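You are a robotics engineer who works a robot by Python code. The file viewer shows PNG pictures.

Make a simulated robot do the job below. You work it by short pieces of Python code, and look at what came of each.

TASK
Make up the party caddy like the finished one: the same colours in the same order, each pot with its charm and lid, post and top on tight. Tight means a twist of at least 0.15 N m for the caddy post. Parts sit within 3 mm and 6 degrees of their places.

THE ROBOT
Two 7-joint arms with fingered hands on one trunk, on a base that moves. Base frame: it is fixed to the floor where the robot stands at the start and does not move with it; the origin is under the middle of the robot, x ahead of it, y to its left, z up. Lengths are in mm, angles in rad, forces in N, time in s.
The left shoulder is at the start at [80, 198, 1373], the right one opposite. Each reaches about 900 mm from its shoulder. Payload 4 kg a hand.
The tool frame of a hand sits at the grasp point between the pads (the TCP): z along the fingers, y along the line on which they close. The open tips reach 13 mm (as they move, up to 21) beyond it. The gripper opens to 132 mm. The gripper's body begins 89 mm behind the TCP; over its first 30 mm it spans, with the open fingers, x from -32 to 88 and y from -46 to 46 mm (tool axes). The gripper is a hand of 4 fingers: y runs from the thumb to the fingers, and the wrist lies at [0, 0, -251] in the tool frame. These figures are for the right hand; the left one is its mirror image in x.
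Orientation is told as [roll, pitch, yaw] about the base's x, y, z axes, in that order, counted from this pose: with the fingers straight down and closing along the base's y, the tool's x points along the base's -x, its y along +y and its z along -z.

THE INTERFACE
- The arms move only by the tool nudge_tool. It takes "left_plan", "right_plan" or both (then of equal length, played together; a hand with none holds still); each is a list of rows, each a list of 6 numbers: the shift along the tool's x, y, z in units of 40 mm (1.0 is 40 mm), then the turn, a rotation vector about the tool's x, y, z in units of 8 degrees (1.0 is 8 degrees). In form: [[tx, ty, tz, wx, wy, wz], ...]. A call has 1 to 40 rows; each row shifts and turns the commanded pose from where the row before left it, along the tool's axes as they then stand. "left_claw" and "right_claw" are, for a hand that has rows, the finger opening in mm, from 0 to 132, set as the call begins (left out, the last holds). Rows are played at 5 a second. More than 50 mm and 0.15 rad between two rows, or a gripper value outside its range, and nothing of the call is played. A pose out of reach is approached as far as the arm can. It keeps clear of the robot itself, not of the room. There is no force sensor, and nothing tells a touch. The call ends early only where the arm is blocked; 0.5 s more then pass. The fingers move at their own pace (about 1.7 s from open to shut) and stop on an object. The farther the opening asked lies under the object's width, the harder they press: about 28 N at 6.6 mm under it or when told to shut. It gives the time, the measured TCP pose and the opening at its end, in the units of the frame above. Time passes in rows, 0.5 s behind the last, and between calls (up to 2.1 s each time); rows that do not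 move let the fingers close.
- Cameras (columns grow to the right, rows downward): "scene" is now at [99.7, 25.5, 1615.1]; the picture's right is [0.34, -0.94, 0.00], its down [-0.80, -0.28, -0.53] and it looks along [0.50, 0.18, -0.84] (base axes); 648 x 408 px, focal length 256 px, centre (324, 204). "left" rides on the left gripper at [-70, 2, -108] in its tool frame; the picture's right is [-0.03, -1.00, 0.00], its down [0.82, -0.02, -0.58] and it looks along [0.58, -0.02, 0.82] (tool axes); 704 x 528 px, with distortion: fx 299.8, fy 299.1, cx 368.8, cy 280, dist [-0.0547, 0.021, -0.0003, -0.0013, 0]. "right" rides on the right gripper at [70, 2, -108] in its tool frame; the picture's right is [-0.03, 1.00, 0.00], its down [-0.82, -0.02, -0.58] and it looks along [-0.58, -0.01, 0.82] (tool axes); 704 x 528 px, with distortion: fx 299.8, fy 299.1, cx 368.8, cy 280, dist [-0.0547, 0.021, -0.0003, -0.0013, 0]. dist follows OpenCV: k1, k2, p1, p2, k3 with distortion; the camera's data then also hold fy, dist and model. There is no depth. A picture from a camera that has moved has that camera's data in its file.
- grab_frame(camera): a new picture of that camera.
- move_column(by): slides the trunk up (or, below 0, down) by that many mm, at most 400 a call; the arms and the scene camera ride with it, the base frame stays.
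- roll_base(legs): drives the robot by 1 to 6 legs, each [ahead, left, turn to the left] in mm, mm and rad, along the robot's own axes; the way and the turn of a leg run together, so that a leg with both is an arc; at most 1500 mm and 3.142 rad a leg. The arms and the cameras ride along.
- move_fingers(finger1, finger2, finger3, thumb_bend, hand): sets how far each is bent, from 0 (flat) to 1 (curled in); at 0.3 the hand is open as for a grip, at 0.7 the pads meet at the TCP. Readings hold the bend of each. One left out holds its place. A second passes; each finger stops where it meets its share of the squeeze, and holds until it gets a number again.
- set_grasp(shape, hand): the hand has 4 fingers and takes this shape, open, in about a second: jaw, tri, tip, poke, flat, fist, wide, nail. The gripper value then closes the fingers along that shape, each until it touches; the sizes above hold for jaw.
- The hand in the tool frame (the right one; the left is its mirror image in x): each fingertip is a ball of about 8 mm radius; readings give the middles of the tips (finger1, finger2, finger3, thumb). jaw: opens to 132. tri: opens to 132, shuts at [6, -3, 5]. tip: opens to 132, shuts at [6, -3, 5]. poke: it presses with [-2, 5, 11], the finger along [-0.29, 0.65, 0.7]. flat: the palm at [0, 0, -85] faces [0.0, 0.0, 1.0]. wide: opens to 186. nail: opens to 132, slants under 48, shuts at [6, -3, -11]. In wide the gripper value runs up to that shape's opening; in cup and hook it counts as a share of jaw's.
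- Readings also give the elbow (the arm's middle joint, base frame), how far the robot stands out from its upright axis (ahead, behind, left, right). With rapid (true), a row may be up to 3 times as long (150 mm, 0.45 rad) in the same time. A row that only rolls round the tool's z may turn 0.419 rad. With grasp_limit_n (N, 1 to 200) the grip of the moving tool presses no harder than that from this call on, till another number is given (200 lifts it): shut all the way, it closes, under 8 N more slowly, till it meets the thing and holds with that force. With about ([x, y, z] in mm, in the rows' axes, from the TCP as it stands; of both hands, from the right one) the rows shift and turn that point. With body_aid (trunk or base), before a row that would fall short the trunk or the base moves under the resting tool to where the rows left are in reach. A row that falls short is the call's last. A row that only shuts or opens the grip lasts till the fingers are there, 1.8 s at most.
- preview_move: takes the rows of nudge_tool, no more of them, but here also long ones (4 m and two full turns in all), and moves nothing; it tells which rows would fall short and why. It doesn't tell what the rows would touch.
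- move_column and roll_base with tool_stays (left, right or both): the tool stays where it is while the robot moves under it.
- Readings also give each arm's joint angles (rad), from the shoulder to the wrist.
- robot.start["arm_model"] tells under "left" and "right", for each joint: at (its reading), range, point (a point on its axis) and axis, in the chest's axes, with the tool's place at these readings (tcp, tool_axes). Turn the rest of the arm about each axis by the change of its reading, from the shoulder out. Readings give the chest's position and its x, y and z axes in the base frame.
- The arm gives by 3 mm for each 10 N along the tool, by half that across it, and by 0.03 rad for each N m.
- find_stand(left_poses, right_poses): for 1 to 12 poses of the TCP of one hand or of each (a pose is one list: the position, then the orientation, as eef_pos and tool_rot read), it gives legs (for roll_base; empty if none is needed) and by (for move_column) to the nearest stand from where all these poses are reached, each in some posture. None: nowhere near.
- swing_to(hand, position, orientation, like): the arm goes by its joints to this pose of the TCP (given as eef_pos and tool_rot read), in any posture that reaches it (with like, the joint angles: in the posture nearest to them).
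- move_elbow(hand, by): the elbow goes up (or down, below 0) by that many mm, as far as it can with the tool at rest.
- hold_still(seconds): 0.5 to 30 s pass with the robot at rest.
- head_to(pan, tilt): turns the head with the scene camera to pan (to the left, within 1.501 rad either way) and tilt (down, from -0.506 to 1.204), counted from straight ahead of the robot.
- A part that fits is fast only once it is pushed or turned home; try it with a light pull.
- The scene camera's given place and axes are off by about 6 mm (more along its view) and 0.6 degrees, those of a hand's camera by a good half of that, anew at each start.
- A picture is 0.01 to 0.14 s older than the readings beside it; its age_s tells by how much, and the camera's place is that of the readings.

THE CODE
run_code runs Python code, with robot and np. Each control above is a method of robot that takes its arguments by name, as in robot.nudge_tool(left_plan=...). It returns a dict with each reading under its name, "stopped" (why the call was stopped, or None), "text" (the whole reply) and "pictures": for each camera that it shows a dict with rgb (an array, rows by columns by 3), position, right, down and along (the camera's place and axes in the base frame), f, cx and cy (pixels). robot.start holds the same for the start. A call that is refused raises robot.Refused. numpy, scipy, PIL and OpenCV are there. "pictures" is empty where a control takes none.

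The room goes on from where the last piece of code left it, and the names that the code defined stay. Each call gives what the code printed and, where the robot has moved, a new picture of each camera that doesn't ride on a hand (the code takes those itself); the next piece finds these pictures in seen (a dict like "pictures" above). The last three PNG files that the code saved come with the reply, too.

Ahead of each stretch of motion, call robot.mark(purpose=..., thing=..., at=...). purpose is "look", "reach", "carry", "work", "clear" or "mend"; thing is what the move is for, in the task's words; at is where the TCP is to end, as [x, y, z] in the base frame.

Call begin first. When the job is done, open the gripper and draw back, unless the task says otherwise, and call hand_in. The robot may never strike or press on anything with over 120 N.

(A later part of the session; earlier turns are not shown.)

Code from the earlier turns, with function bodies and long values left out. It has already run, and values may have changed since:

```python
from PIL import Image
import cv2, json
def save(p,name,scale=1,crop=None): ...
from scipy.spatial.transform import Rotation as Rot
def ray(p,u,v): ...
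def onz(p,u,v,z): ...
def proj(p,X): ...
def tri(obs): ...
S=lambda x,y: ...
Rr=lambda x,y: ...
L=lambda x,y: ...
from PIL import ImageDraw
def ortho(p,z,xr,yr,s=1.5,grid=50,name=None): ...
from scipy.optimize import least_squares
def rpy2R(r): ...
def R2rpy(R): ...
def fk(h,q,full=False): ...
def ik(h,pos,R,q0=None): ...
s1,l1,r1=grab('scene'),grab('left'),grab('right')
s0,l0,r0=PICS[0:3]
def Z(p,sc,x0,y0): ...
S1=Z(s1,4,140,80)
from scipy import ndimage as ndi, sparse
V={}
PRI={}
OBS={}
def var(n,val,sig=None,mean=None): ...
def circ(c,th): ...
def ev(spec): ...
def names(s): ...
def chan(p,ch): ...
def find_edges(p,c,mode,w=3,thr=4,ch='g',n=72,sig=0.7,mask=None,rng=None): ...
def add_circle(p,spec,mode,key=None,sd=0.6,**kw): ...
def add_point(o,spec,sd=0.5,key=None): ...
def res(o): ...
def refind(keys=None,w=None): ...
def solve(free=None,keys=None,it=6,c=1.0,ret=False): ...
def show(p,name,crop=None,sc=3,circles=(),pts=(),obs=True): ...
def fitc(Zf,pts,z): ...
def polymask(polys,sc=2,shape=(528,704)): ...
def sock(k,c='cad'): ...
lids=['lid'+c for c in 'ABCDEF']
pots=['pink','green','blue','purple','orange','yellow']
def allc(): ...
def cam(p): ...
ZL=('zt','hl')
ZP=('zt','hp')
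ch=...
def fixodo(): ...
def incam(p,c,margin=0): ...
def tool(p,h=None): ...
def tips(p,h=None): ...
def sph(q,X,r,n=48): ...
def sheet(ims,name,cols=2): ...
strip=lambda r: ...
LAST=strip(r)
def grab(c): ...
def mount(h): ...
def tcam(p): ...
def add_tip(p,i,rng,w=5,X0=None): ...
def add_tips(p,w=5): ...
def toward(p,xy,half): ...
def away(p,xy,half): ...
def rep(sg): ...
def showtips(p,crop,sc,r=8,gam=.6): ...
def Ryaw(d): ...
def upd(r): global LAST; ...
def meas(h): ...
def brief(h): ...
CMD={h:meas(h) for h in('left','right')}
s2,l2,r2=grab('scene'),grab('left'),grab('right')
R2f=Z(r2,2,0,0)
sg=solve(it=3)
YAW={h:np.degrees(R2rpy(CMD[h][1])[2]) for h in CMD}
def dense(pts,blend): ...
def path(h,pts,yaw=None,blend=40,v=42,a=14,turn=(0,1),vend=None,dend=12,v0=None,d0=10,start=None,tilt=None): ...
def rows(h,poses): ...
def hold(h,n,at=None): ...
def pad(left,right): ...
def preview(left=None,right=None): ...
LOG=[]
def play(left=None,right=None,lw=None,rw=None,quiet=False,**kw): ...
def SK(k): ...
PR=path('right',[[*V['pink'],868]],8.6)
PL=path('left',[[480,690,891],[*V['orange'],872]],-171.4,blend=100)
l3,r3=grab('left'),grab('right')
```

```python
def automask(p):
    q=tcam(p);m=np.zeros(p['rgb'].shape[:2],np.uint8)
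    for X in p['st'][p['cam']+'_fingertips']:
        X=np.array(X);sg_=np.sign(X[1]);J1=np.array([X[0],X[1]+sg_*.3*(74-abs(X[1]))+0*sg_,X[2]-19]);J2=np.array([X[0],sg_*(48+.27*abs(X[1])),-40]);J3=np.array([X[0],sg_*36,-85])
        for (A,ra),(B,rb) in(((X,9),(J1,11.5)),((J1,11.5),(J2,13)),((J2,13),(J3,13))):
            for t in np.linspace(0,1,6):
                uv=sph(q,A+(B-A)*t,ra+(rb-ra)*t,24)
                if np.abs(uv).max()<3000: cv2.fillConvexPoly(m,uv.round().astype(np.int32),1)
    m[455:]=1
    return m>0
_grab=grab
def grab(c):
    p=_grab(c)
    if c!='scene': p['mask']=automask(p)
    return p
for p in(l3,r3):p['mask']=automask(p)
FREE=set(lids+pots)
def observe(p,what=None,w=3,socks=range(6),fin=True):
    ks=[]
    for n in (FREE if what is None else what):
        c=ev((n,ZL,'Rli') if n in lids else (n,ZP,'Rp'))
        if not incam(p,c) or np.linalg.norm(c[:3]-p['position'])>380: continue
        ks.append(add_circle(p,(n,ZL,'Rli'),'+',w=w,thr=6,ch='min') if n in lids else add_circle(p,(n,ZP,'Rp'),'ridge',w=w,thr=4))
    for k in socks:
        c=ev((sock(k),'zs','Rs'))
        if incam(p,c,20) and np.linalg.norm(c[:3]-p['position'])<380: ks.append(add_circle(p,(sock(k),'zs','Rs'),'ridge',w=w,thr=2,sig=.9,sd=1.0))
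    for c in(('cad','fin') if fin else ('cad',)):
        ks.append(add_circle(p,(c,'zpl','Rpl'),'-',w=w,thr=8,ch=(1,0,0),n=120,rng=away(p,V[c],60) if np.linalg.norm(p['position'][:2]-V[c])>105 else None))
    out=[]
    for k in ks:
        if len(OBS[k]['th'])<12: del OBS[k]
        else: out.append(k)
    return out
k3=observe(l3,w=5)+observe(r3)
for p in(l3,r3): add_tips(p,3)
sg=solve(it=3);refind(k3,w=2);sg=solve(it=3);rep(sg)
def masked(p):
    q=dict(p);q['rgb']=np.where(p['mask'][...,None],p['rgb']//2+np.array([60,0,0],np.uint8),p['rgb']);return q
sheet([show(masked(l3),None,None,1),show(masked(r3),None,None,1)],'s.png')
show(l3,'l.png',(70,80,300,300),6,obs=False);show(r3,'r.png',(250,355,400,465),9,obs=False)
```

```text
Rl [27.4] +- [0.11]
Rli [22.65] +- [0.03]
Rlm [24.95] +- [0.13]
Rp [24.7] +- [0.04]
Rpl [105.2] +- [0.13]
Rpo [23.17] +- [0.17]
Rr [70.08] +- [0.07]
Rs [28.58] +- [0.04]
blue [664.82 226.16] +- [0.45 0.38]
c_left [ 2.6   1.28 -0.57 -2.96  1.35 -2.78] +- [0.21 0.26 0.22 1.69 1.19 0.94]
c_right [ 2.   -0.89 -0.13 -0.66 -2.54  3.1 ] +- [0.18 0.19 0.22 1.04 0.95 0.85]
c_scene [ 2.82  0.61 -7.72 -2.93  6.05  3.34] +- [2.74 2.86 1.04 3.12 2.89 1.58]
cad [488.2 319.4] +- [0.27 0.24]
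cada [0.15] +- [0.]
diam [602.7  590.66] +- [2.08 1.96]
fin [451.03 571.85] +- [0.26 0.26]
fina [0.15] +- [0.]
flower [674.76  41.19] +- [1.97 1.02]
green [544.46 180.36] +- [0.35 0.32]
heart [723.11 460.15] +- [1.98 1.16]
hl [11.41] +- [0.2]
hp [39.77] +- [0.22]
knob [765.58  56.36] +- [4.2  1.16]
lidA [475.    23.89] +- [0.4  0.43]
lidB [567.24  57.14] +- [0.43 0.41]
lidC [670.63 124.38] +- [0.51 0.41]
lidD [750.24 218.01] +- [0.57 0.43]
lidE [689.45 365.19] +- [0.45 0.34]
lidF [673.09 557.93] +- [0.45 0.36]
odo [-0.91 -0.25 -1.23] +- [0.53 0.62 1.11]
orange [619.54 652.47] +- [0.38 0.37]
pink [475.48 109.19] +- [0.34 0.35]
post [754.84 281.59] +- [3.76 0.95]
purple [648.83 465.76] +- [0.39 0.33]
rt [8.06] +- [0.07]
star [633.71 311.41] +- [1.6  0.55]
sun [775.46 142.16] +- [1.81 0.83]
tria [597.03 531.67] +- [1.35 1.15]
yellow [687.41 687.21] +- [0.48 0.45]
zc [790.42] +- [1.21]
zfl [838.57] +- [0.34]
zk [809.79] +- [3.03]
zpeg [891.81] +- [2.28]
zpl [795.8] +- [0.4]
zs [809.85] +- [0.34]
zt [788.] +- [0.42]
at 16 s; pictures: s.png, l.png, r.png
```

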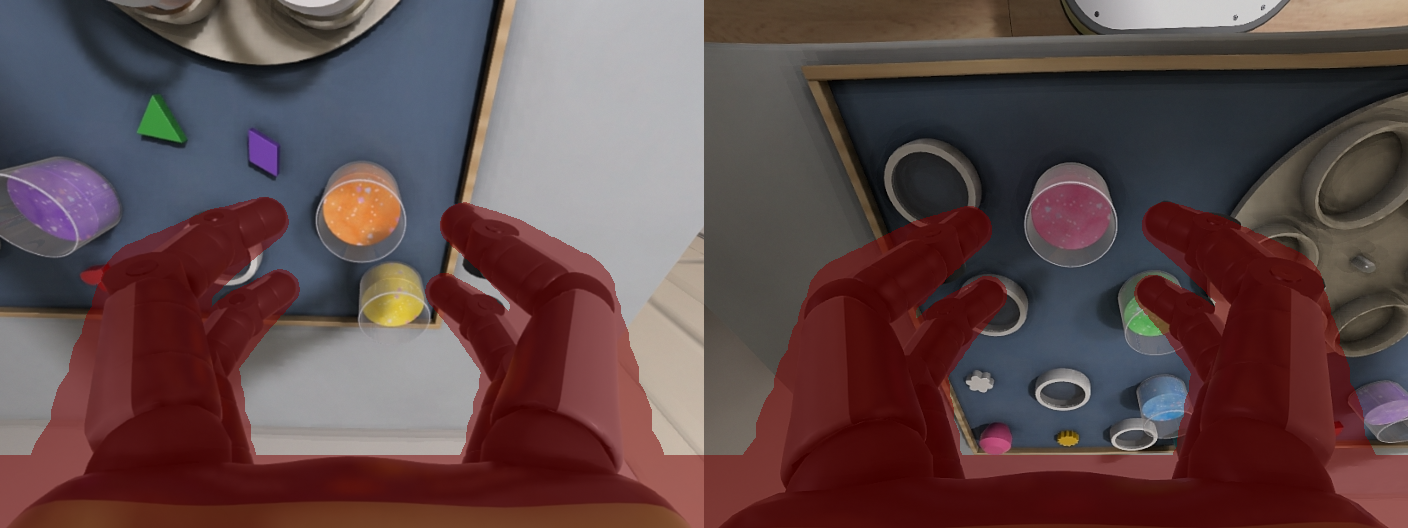

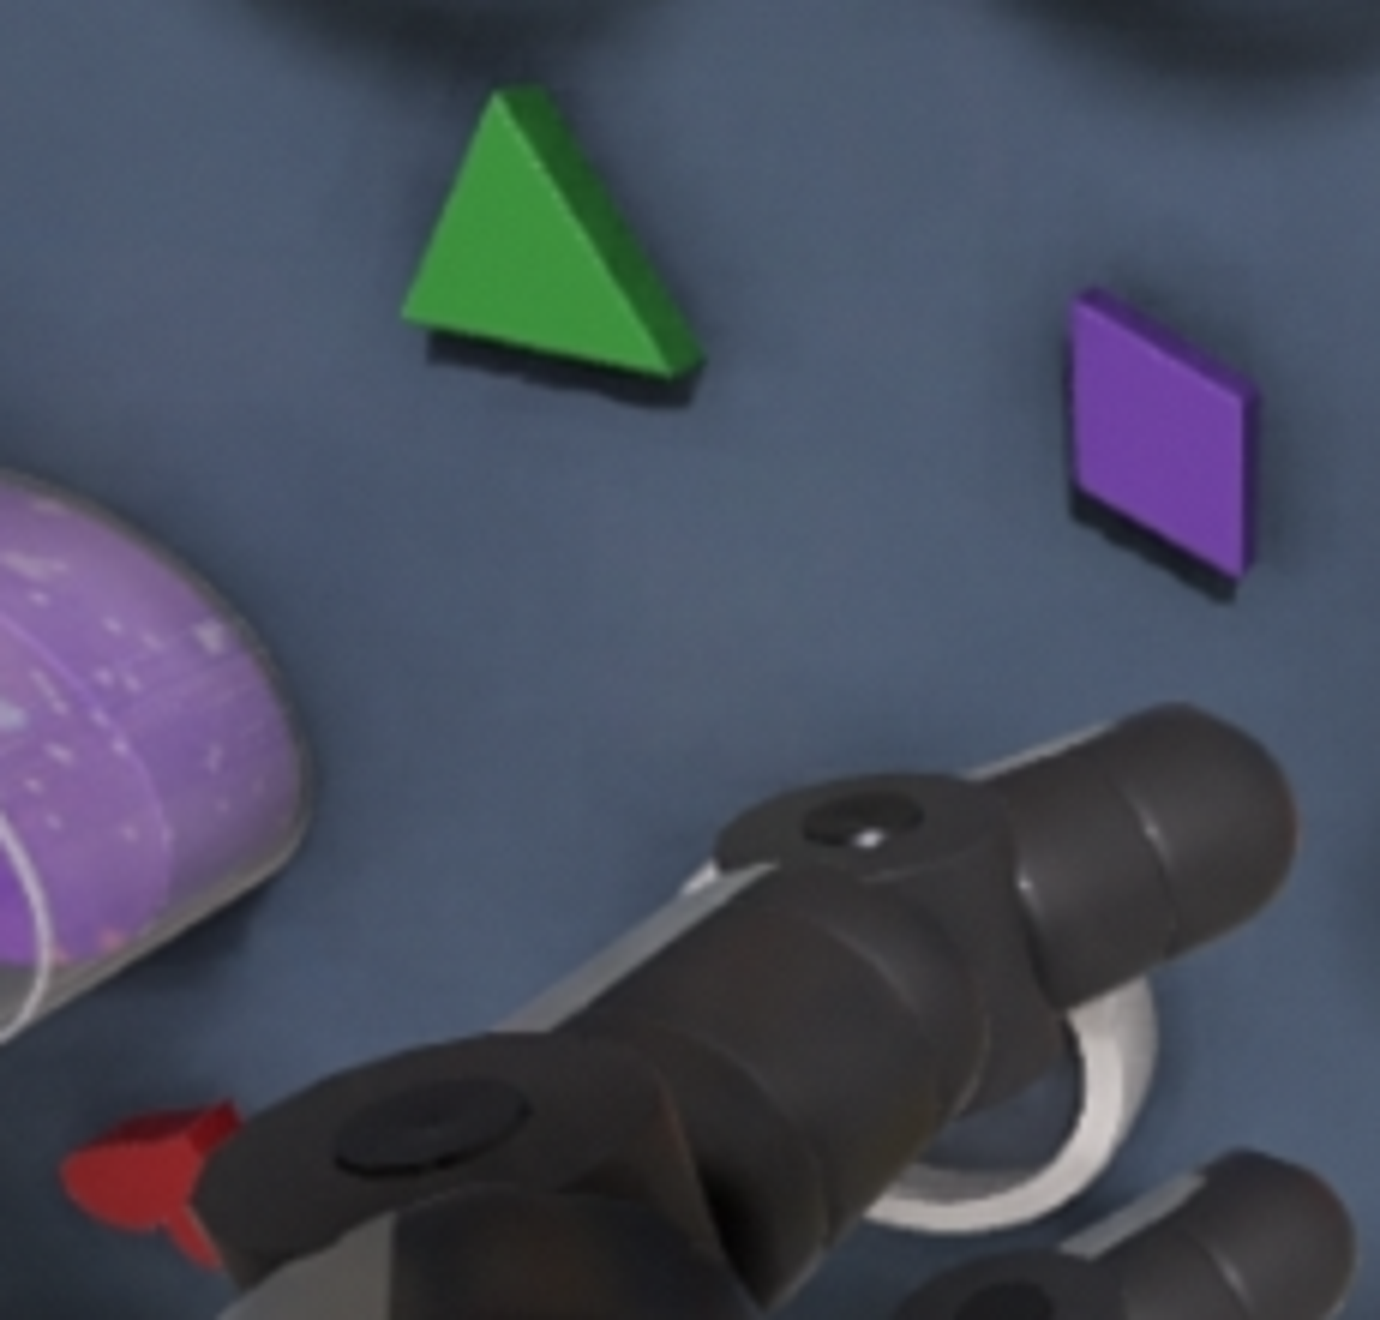

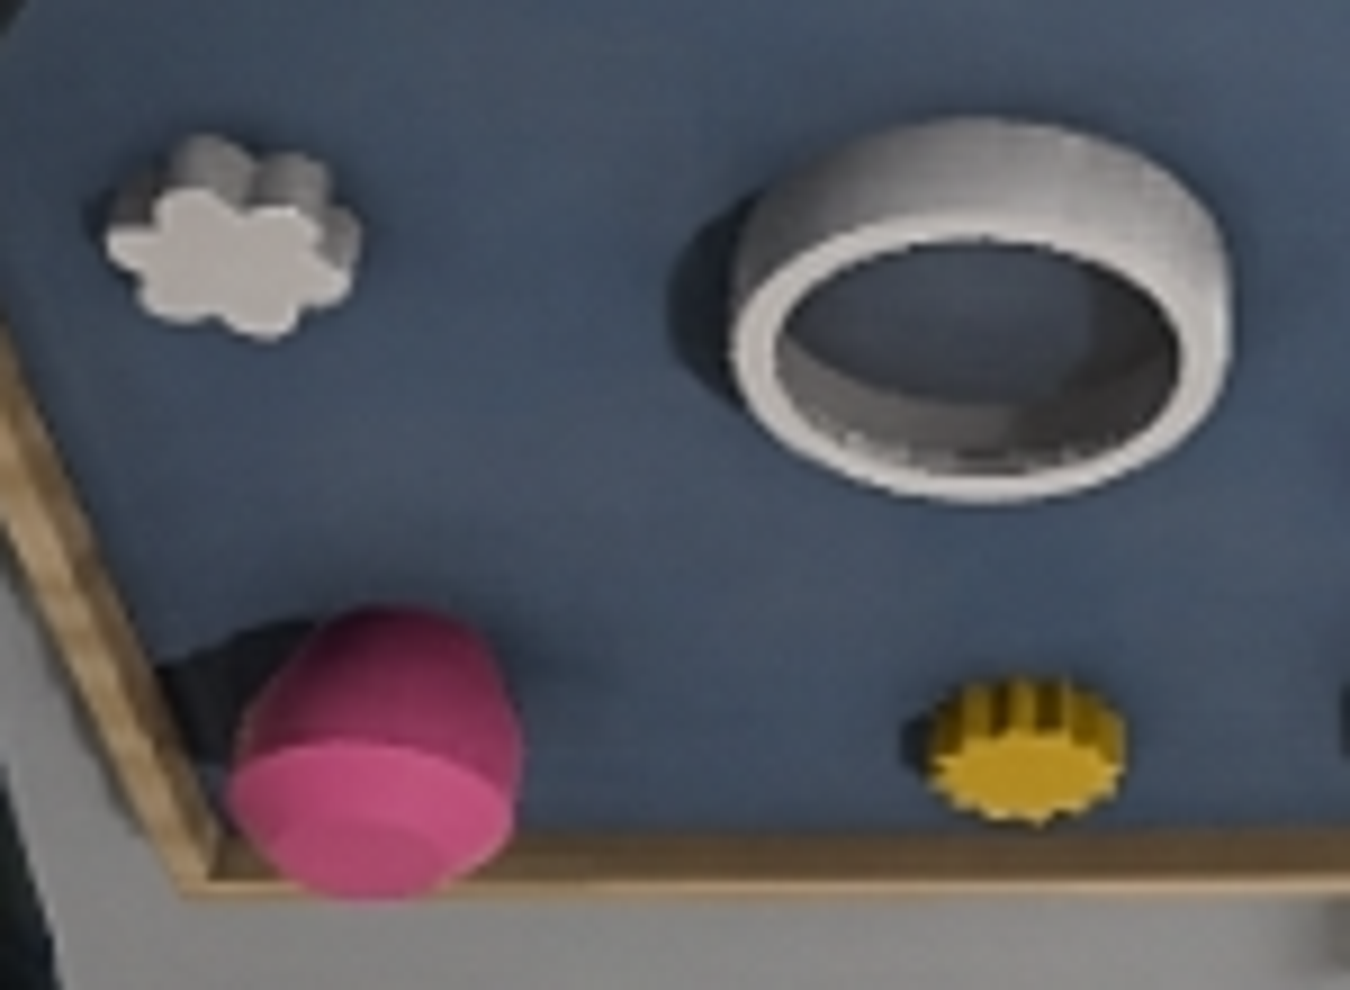

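```python
def tcp_from(p):
    w=cam(p);t=tcam(p)
    Aw=np.stack([w['right'],w['down'],w['along']],1);At=np.stack([t['right'],t['down'],t['along']],1)
    R=Aw@At.T;return w['position']-R@t['position'],R
def sync(p,ap=1.0,ar=0.35):
    h=p['cam'];t,R=tcp_from(p);c,Rc=CMD[h];_,Rm=tool(p)
    e=.5*(Rot.from_matrix(R@Rc.T).as_rotvec()+Rot.from_matrix(Rm@Rc.T).as_rotvec())
    print('sync',h,'seen-cmd',t-c,'read-cmd',tool(p)[0]-c,'rot',np.degrees(e))
    CMD[h]=(c+ap*(t-c),Rot.from_rotvec(ar*e).as_matrix()@Rc)
sync(l3);sync(r3)
def mark(purpose,thing,at): robot.mark(purpose=purpose,thing=thing,at=[round(float(x),1) for x in at])
def go(h,pl,w=None,**kw):
    return play(**{h:pl,h[0]+'w':w},**kw)
def grip(h,w,N=None,n=1):
    kw={} if N is None else dict(grasp_limit_n=N)
    return go(h,hold(h,n),w,**kw)
ZG=821
mark('reach','pink pot',[*V['pink'],ZG])
go('right',path('right',[[*V['pink'],ZG]],v=25,a=10))
grip('right',20,15)
r4=grab('right');show(r4,'r.png',(200,130,540,400),4,allc())
```

```text
sync left seen-cmd [-0.89  1.12  1.04] read-cmd [-0.4  1.6  0.9] rot [0.01 0.05 0.  ]
sync right seen-cmd [ 0.1  -0.39  0.01] read-cmd [ 0.07 -0.22 -0.8 ] rot [-0.03  0.14  0.16]
right t=17.7 pos [474.5 110.  821. ] err [-0.98  0.81  0.  ] rpy [0.   0.17 8.82] rerr [-0.03  0.17  0.22] w 63.9 q [ 0.03 -0.73  1.03  1.62  2.16  2.49  0.57] chest z 1276.4
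   tips [[17.7, 40.0, 4.8], [-18.0, 40.0, 4.6], [-17.1, -39.5, 5.2], [17.9, -40.6, 5.5]]
right t=19.0 pos [474.9 110.1 821.5] err [-0.58  0.91  0.5 ] rpy [0.   0.17 8.82] rerr [-0.03  0.17  0.22] w 33.8 q [ 0.03 -0.73  1.03  1.62  2.16  2.49  0.57] chest z 1276.3
   tips [[18.0, 22.3, 4.1], [-18.1, 24.5, 3.8], [-17.9, -24.0, 4.9], [18.6, -23.0, 3.9]]
at 19 s; pictures: scene, r.png
```

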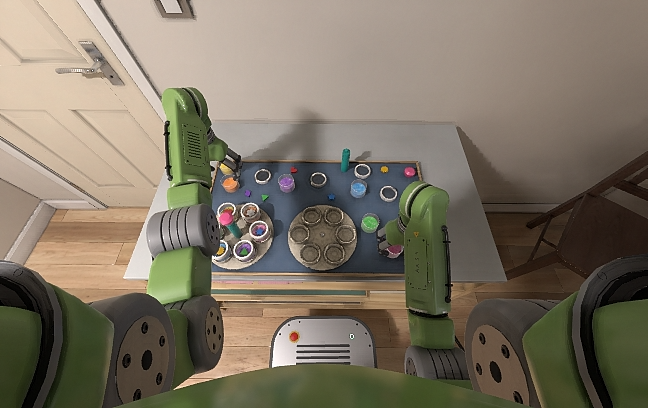

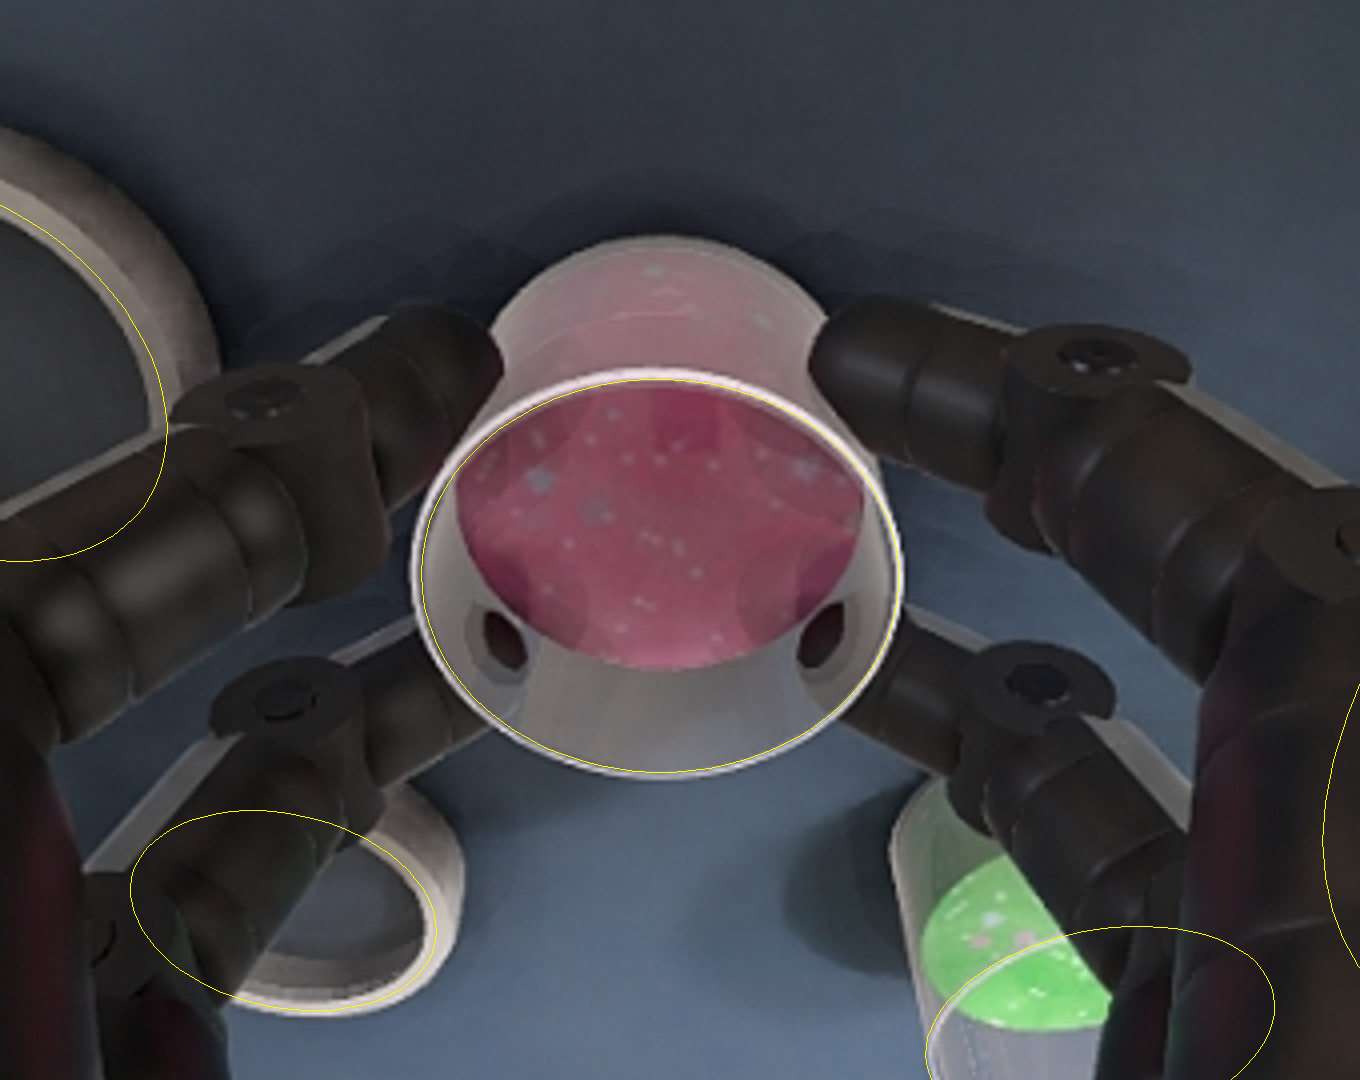

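```python
def edges3(p,q,Xf,th,mode,w=3,thr=4,ch='g',sig=.7,mask=None):
    uv=proj(q,Xf(th));t=proj(q,Xf(th+.01))-proj(q,Xf(th-.01))
    nr=np.stack([t[:,1],-t[:,0]],1);nr/=np.linalg.norm(nr,axis=1)[:,None];tn=t/np.linalg.norm(t,axis=1)[:,None]
    c0=proj(q,Xf(np.linspace(0,2*np.pi,13)[:-1]).mean(0))[0];nr*=np.sign(((uv-c0)*nr).sum(1))[:,None]
    s=np.arange(-w-3,w+3.01,.2);img=chan(p,ch);pr=0
    for k in(-.8,0,.8):
        pts=uv[:,None,:]+s[None,:,None]*nr[:,None,:]+k*tn[:,None,:];pr=pr+ndi.map_coordinates(img,[pts[...,1],pts[...,0]],order=1,mode='nearest')/3
    if mode=='ridge': f=-ndi.gaussian_filter1d(pr,sig/.2,axis=1,order=2)/.04
    else: f=ndi.gaussian_filter1d(pr,sig/.2,axis=1,order=1)/.2;f={'+':f,'-':-f,'a':abs(f)}[mode]
    k=np.where(abs(s)<=w+1e-6,f,-1e9).argmax(1);ar=np.arange(len(th));a,b,c=f[ar,k-1],f[ar,k],f[ar,k+1]
    ok=(b>thr)&(b>=a)&(b>=c);m=uv+(s[k]+.1*(a-c)/np.minimum(a-2*b+c,-1e-9))[:,None]*nr
    if mask is not None:
        mi=np.clip(m.round().astype(int),0,[703,527]);ok&=~mask[mi[:,1],mi[:,0]]
    return th[ok],m[ok],nr[ok]
def inhand(p,rings,x0,ws=(6,3,2),tsig=3,name=None,crop=(270,160,470,350),sc=5):
    # rings: (dz along the part's axis (tool z, down), radius, mode, half range about camera side (+) or far side (-) or None, kwargs); x: centre of dz=0 and tilts in degrees
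    q=tcam(p);x=np.r_[x0,0,0][:5].astype(float);cs=0 if p['cam']=='right' else np.pi
    def Xf(x,dz,r): 
        Rm=cv2.Rodrigues(np.radians([x[3],x[4],0.]))[0]
        return lambda th:np.stack([r*np.cos(th),r*np.sin(th),np.full(len(th),float(dz))],1)@Rm.T+x[:3]
    for w in ws:
        E=[]
        for dz,r,mode,half,kw in rings:
            th=np.radians(np.arange(0,360,4.)) if half is None else cs+(half<0)*np.pi+np.radians(np.arange(-abs(half),abs(half)+1,3.))
            E.append((dz,r)+edges3(p,q,Xf(x,dz,r),th,mode,w,**kw))
        f=lambda x:np.concatenate([((proj(q,Xf(x,dz,r)(th))-m)*nr).sum(1)/1.0 for dz,r,th,m,nr in E if len(th)]+[x[3:]/tsig])
        s=least_squares(f,x,loss='soft_l1',f_scale=.5);x=s.x
    print('inhand',x,'rms',np.sqrt(np.mean(s.fun**2)).round(2),[len(e[2]) for e in E])
    if name:
        im=Image.fromarray((255*(p['rgb']/255.)**.75).astype(np.uint8)).crop(crop);im=im.resize((int(im.width*sc),int(im.height*sc)),Image.BICUBIC);d=ImageDraw.Draw(im);T=lambda uv:(uv+.5-np.array(crop[:2]))*sc
        for dz,r,th,m,nr in E:
            d.line([tuple(u) for u in T(proj(q,Xf(x,dz,r)(np.linspace(0,2*np.pi,73))))],fill=(0,255,255))
            for a,b in T(m): d.ellipse([a-1.5,b-1.5,a+1.5,b+1.5],fill=(255,0,0))
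        im.save(name)
    return x
POTR=[(0,24.7,'ridge',None,dict(thr=3,sig=1.0)),(39,23.7,'a',35,dict(thr=2))]
x=inhand(r4,POTR,[0,0,-7])
FREE.discard('pink')
mark('carry','pink pot to its socket',[*SK(4),829])
go('right',path('right',[[*V['pink'],868],[*SK(4),868],[*SK(4),850]],blend=[(22,50),(50,18)]))
r5=grab('right');x=inhand(r5,POTR,x,name='s.png')
show(r5,'r.png',None,2,allc())
```

```text
inhand [ 0.54  0.03 -8.56 -0.5   1.08] rms 0.36 [90, 24]
right t=21.0 pos [495.6 250.8 851.4] err [-2.83  0.73  1.4 ] rpy [-0.06 -0.11  8.71] rerr [-0.04 -0.12  0.11] w 33.6 q [-0.38 -0.45  1.03  1.44  2.    2.7   0.82] chest z 1276.4
   tips [[18.0, 22.3, 4.1], [-18.0, 22.6, 2.9], [-17.9, -24.0, 4.9], [18.6, -23.0, 3.9]]
inhand [ 0.54  0.01 -8.55 -0.48  1.11] rms 0.37 [90, 24]
at 21 s; pictures: scene, s.png, r.png
```

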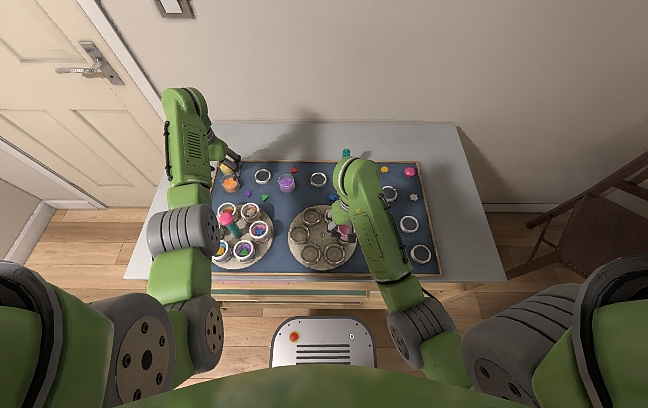

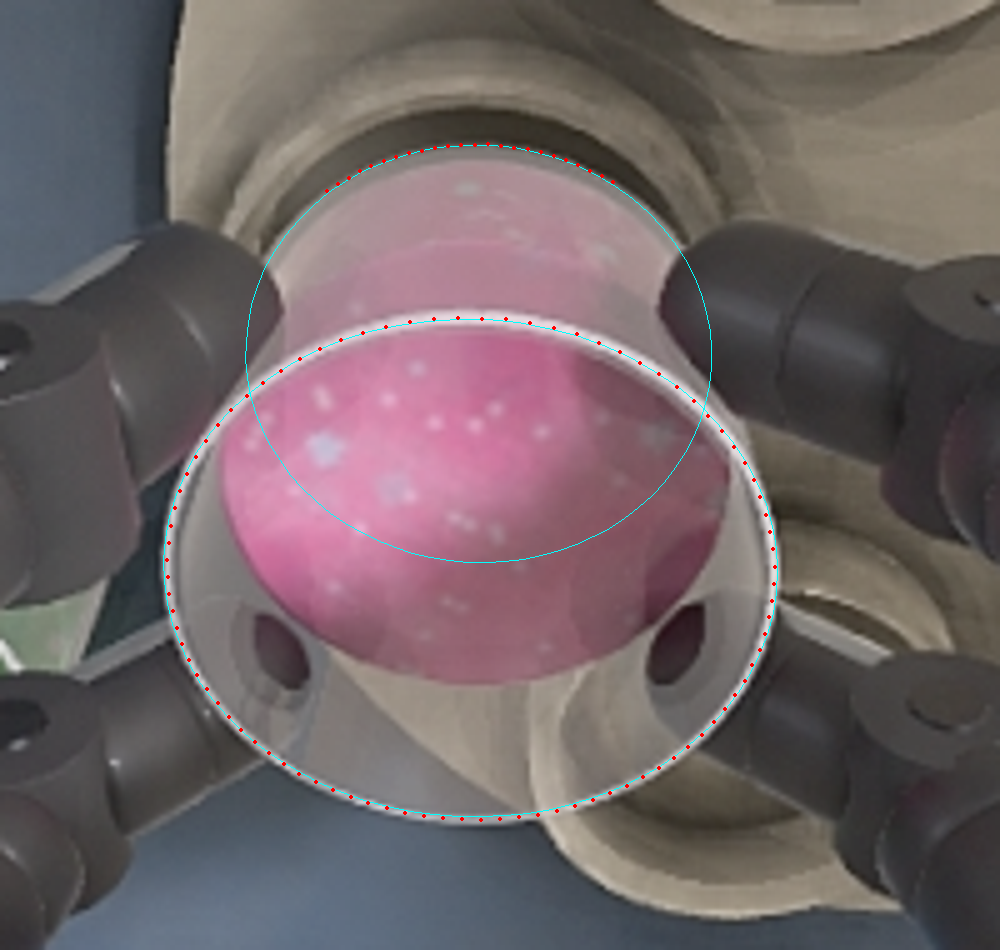

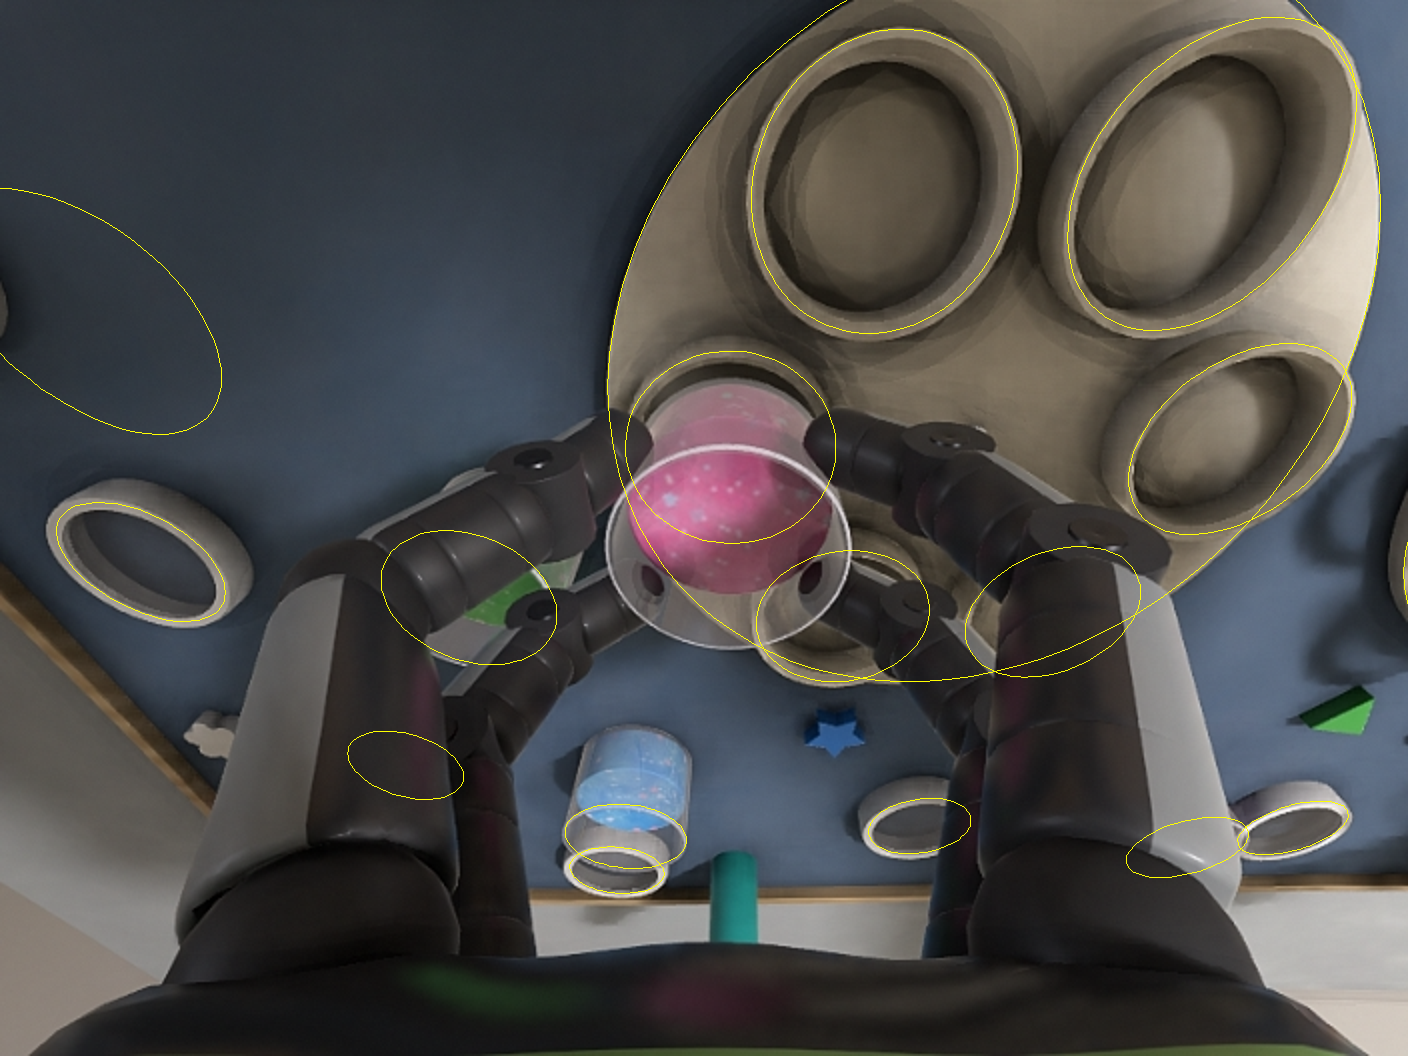

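```python
def locate(p,what=None,socks=(),full=False,w=3,fin=True,extra=()):
    ks=observe(p,what,w=w,socks=socks,fin=fin)+list(extra);n='p%d'%p['id'];cam(p);PRI[n]=(np.zeros(6),np.array([.7]*3+[2.]*3))
    solve([n],ks,it=3);refind(ks,w=2);sg=solve([n],ks,it=3)
    if full: solve(it=3);refind(ks,w=1.5);solve(it=2)
    rr=np.concatenate([res(OBS[k])*OBS[k]['sd'] for k in ks])
    print('pic',p['id'],'corr',V[n],'+-',sg[n][:3],'n',len(rr),'med|r|',np.median(abs(rr)).round(2))
    return ks
k5=locate(r5,socks=(1,2,3),full=True,extra=[add_circle(r5,('cad','zpl','Rpl'),'-',w=3,thr=8,ch=(1,0,0),n=120,rng=(190,270),key=(r5['id'],'pl2'))])
print(tcp_from(r5)[0],CMD['right'][0],SK(4),V['zpl'],V['zt'],V['hp'],V['c_right'])
show(r5,'r.png',(280,0,704,300),3.5)
```

```text
pic 12 corr [ 0.21 -0.87  0.09  0.97  0.68 -2.19] +- [0.13 0.15 0.06] n 495 med|r| 0.14
[496.8  250.17 851.14] [498.43 250.07 850.  ] [498.57 250.05] [795.77] [788.12] [39.7] [ 1.99 -0.88 -0.11 -0.54 -2.49  2.84]
at 21 s; pictures: r.png
```

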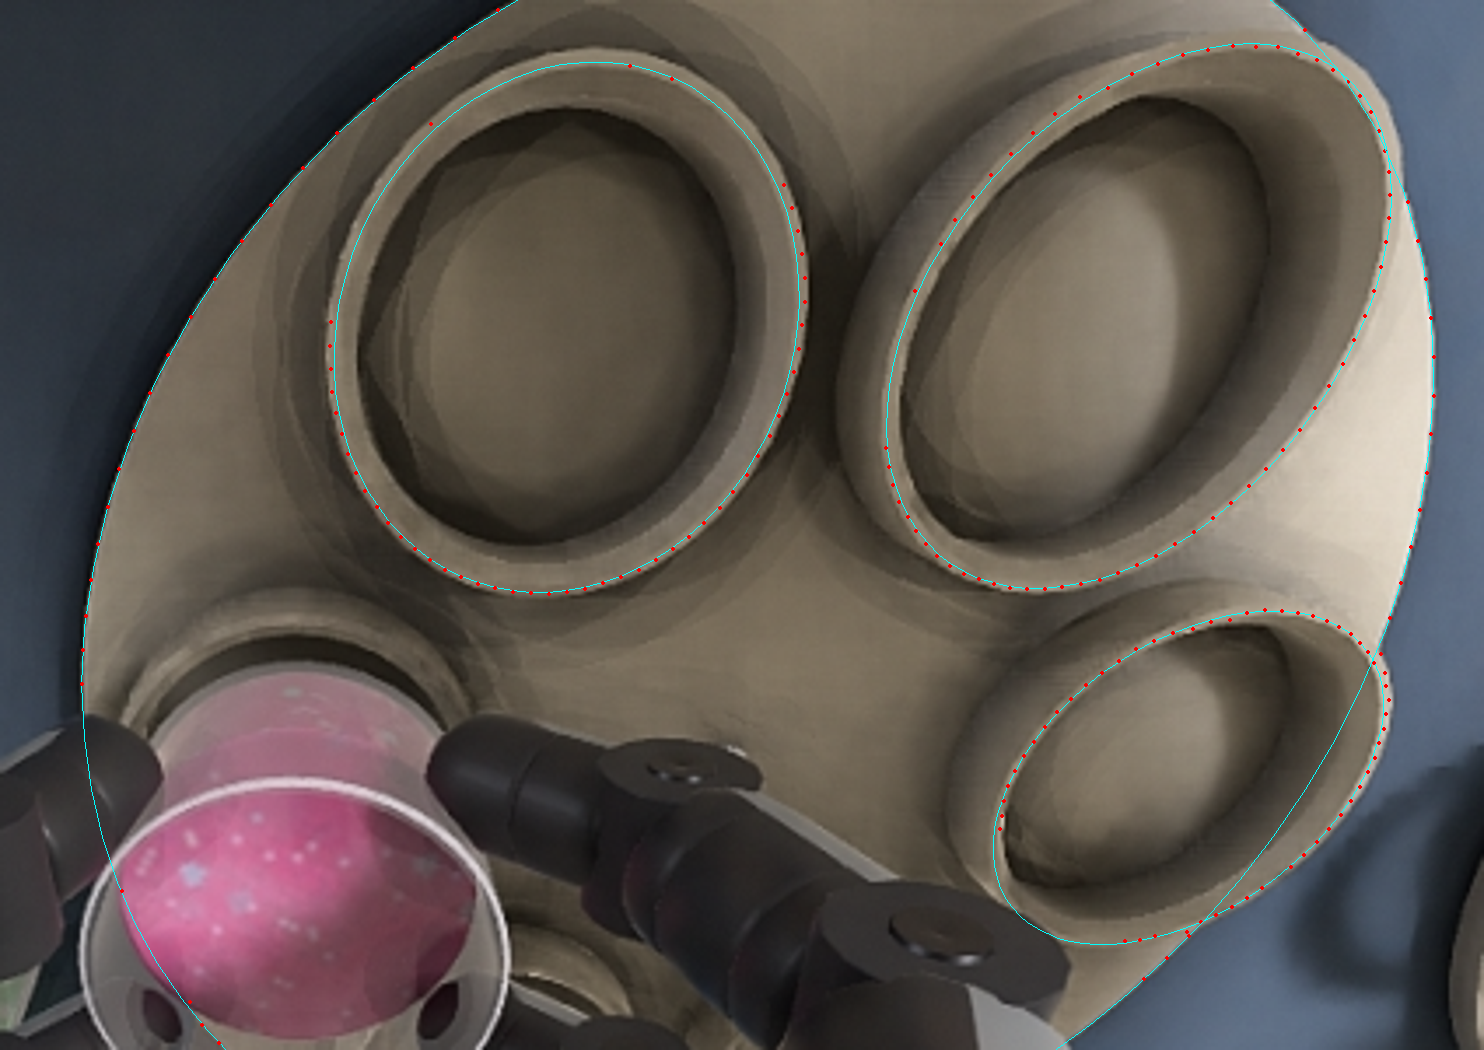

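```python
def axis_pt(x,dz): return x[:3]+cv2.Rodrigues(np.radians([x[3],x[4],0.]))[0]@[0,0,dz]
def place_target(h,x,dz,world,yaw=None):
    return np.array(world,float)-Ryaw(YAW[h] if yaw is None else yaw)@axis_pt(x,dz)
def world_of(p,x,dz=0):
    t,R=tcp_from(p);return t+R@axis_pt(x,dz)
sync(r5)
T=place_target('right',x,25,[*SK(4),V['zpl'][0]+39.8-25]);print(T)
go('right',path('right',[T+[0,0,17],T-[0,0,1.5]],blend=3,v=10,a=8,vend=5,dend=8))
r6=grab('right');x6=inhand(r6,POTR[:1],x)
def plate(p,rng,w=3): return add_circle(p,('cad','zpl','Rpl'),'-',w=w,thr=8,ch=(1,0,0),n=120,rng=rng,key=(p['id'],'pl',rng))
k6=locate(r6,socks=(1,2,3),extra=[plate(r6,(190,260))]);print('tcp',tcp_from(r6)[0],'rim',world_of(r6,x6),SK(4))
show(r6,'r.png',None,2)
```

```text
sync right seen-cmd [-1.63  0.1   1.14] read-cmd [-2.83  0.73  1.4 ] rot [-0.05 -0.13  0.1 ]
[499.62 249.99 827.01]
right t=22.5 pos [500.2 250.1 828.9] err [0.58 0.11 3.39] rpy [ 0.06 -0.11  8.71] rerr [ 0.07 -0.1   0.11] w 33.7 q [-0.38 -0.41  0.93  1.44  2.11  2.56  0.93] chest z 1279.6
   tips [[18.0, 22.3, 4.1], [-18.0, 22.6, 2.9], [-17.9, -24.2, 3.9], [19.0, -21.7, 4.1]]
inhand [ 0.08  0.27 -8.    0.14 -0.04] rms 0.08 [90]
pic 13 corr [-0.03  0.39 -0.23 -1.89  2.75 -2.14] +- [0.11 0.13 0.07] n 340 med|r| 0.19
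tcp [499.68 249.53 827.83] rim [499.53 249.77 835.83] [498.57 250.05]
at 22 s; pictures: scene, r.png
```

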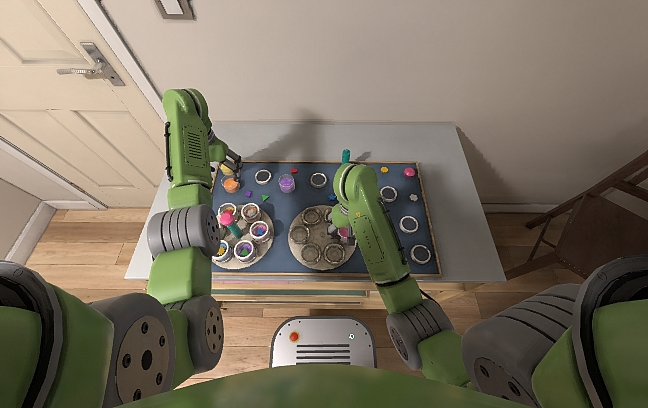

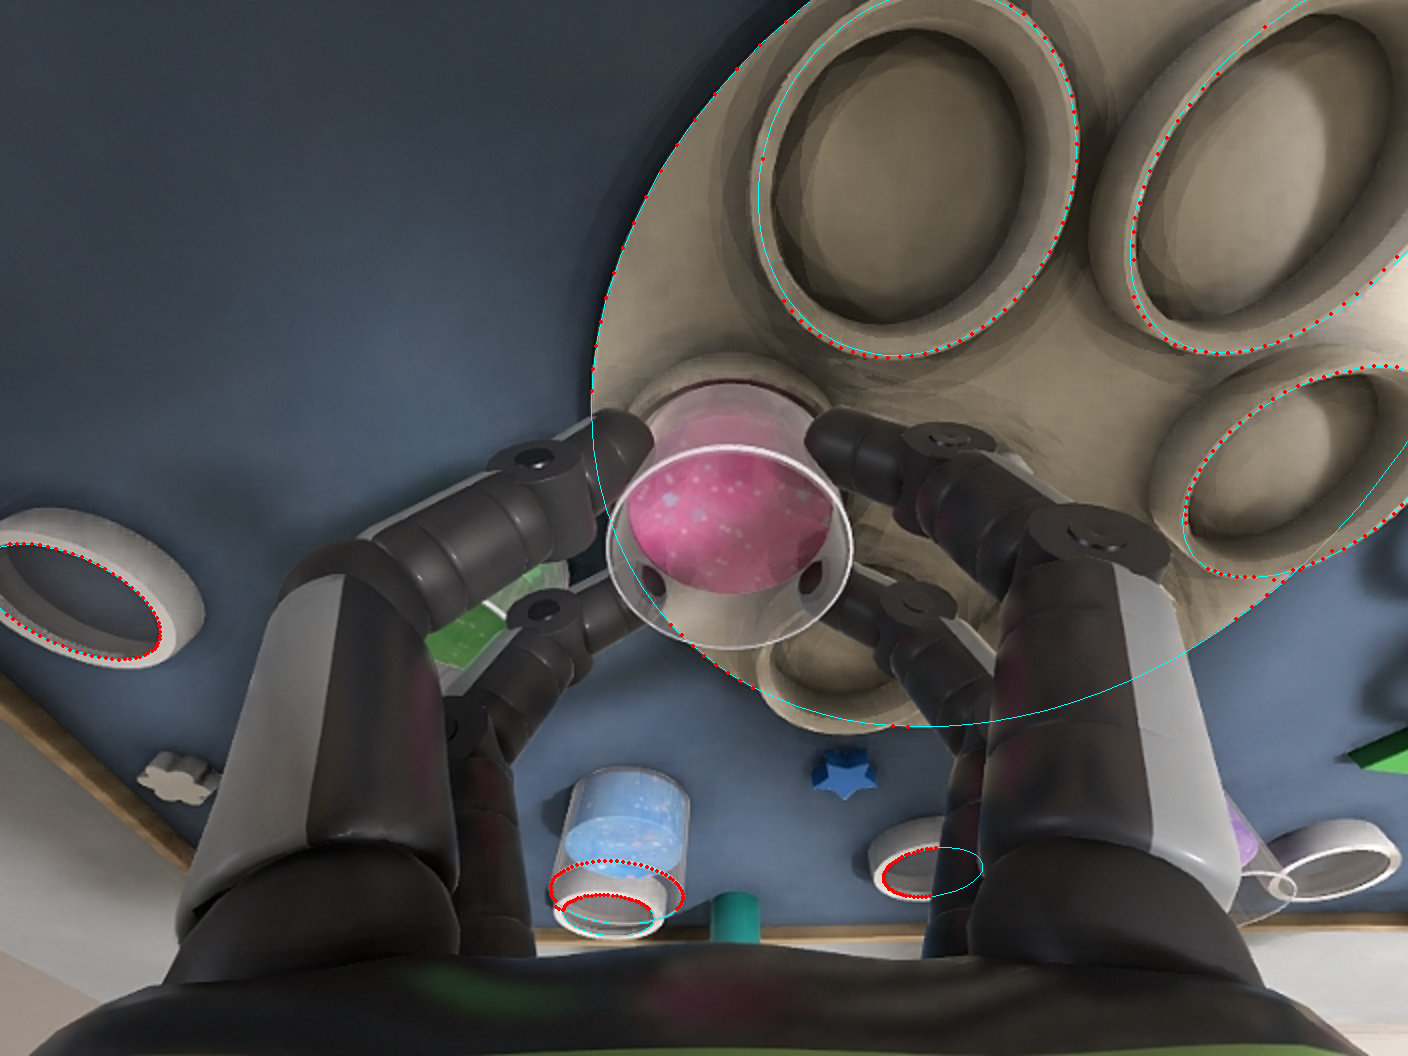

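```python
def onx(p,u,v,x):
    o,d=ray(tcam(p),u,v);return o+d*(x-o[0])/d[0]
for p,pts in((r1,[(1138,449),(1191,552),(311,474)]),(r3,[(1020,443),(1165,550),(457,467)]),(r5,[(948,440),(1098,535),(533,460)])):
    print(p['st']['right_width'],[onx(p,u/2,v/2,28) for u,v in pts])
print([onx(r3,u/2,v/2,-8) for u,v in[(980,607),(487,615)]],[onx(r5,u/2,v/2,-8) for u,v in[(916,602),(546,610)]])
```

```text
131.8 [array([ 28.  ,  68.42, -19.1 ]), array([ 28.  ,  58.79, -48.52]), array([ 28.  , -67.23, -20.86])]
63.9 [array([ 28.  ,  49.96, -16.05]), array([ 28.  ,  55.82, -47.97]), array([ 28.  , -42.93, -19.98])]
33.6 [array([ 28.  ,  38.32, -14.35]), array([ 28.  ,  49.14, -44.28]), array([ 28.  , -30.82, -18.22])]
[array([ -8.  ,  50.79, -15.52]), array([ -8.  , -49.51, -14.77])] [array([ -8.  ,  38.28, -13.45]), array([ -8.  , -37.55, -13.51])]
at 22 s; pictures: none, as the robot has not moved
```

```python
def hand_spheres(h,w,tipsT=None):
    out=[]
    T_=[(sx*18,sy*(w/2+8),5) for sx in(1,-1) for sy in(1,-1)] if tipsT is None else tipsT
    for x,y,z in T_:
        s=np.sign(y);yt=abs(y)
        J1=np.array([x,s*np.interp(yt,[8,23.5,40,74],[26,38.3,50.5,68]),z-np.interp(yt,[8,23.5,40,74],[16,19,20.5,24])]);J2=np.array([x,s*np.interp(yt,[8,23.5,40,74],[42,49,56,59]),np.interp(yt,[8,23.5,40,74],[-42,-44,-48,-48])]);J3=np.array([x,s*36,-85])
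        for (A,ra),(B,rb) in(((np.array([x,y,z]),8),(J1,10.5)),((J1,10.5),(J2,12)),((J2,12),(J3,12))):
            for t in np.linspace(0,1,5): out.append([*(A+(B-A)*t),ra+(rb-ra)*t])
    cs=1 if h=='right' else -1
    for x in np.linspace(-25,80,8):
        for y in np.linspace(-38,38,5): out.append([cs*x,y,-97,8])
    return np.array(out)
OB={}
def reset_ob():
    zt=V['zt'][0]
    for n in lids:
        if n in FREE: OB[n]=(*V[n],27.5,zt+11.5)
    for n in pots:
        if n in FREE: OB[n]=(*V[n],25.2,zt+40)
    for k in range(6): OB['sock%d'%k]=(*SK(k),30,810);OB['fin%d'%k]=(*sock(k,'fin')(),27.5,839)
    OB['plate']=(*V['cad'],105,796);OB['finplate']=(*V['fin'],105,796);OB['fintop']=(*V['fin'],20,916)
reset_ob()
OB['post']=(*V['post'],12,895);OB['knob']=(*V['knob'],20,816)
for n in ch: OB[n]=(*V[n],14,797)
OB['pink']=(*SK(4),25.2,836)
def clear(h,poses,w,skip=(),held=None,tipsT=None,top=3):
    S_=hand_spheres(h,w,tipsT)
    if held is not None:
        th=np.linspace(0,2*np.pi,17)[:-1];S_=np.r_[S_,np.stack([(held[0]-1)*np.cos(th),(held[0]-1)*np.sin(th),np.full(16,held[1]-1.),np.ones(16)],1)]
    P_=[(CMD[h][0],CMD[h][1])]+[(p,R) for p,R,_ in poses] if isinstance(poses,list) else [poses]
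    Q=[P_[0]]
    for (a,Ra),(b,Rb) in zip(P_,P_[1:]): Q+=[(a+(b-a)*t,Ra if t<.5 else Rb) for t in(.25,.5,.75,1)]
    X=np.concatenate([S_[:,:3]@R.T+p for p,R in Q]);r=np.tile(S_[:,3],len(Q));out={}
    for n,(x,y,R,z) in OB.items():
        if n in skip: continue
        dh=np.hypot(X[:,0]-x,X[:,1]-y)-R;dv=X[:,2]-z
        out[n]=round(float((np.where((dh>0)&(dv>0),np.hypot(dh,dv),np.maximum(dh,dv))-r).min()),1)
    return sorted(out.items(),key=lambda kv:kv[1])[:top]
for y in(8.6,-10,-25,-40,-51.4): print(y,clear('right',(np.array([*V['green'],821]),Ryaw(y)),58,['green']))
mark('clear','pink pot',[*SK(4),868])
grip('right',50)
mark('reach','green pot',[*V['green'],ZG])
pl=path('right',[[*CMD['right'][0][:2],872],[*V['green'],872],[*V['green'],858]],-35,blend=[(18,35),(35,14)],turn=(28,-8),v0=12,d0=15)
print(clear('right',pl,52))
go('right',pl,54)
r7=grab('right');k7=locate(r7,socks=(3,),extra=[plate(r7,(200,290))]);sync(r7)
show(r7,'r.png',None,2)
```

```text
8.6 [('pink', -3.3), ('sock4', 5.7), ('plate', 12.7)]
-10 [('pink', 5.6), ('sock4', 9.0), ('plate', 12.4)]
-25 [('plate', 13.4), ('sock4', 16.3), ('pink', 17.6)]
-40 [('plate', 16.5), ('sock4', 25.9), ('pink', 30.2)]
-51.4 [('plate', 20.9), ('sock4', 33.9), ('sock5', 37.4)]
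right t=23.8 pos [500.4 248.8 825.1] err [ 0.78 -1.19 -0.41] rpy [-0.06 -0.11  8.71] rerr [-0.04 -0.12  0.11] w 50.9 q [-0.38 -0.42  0.93  1.45  2.12  2.55  0.94] chest z 1280.8
   tips [[18.3, 32.7, 5.8], [-18.4, 32.3, 5.4], [-18.5, -33.2, 4.8], [18.8, -32.4, 5.5]]
[('green', 3.4), ('pink', 4.6), ('sock4', 5.1)]
right t=26.3 pos [545.3 181.6 856.7] err [ 0.8   1.28 -1.3 ] rpy [  0.11   0.29 -35.24] rerr [ 0.26  0.17 -0.24] w 53.6 q [-0.14 -0.34  0.93  1.46  1.91  2.8   1.25] chest z 1280.8
   tips [[18.9, 34.2, 5.3], [-17.8, 35.8, 5.3], [-18.7, -35.1, 5.4], [19.6, -35.0, 4.9]]
code8:58: RuntimeWarning: invalid value encountered in cast
  mi=np.clip(m.round().astype(int),0,[W-1,H-1]); ok&=~mk[mi[:,1],mi[:,0]]
pic 14 corr [-1.1   0.45 -0.05 -0.89  1.98 -0.32] +- [0.17 0.21 0.14] n 238 med|r| 0.15
sync right seen-cmd [ 1.41  0.56 -0.21] read-cmd [ 0.8   1.28 -1.3 ] rot [ 0.21  0.05 -0.22]
at 26 s; pictures: scene, r.png
```

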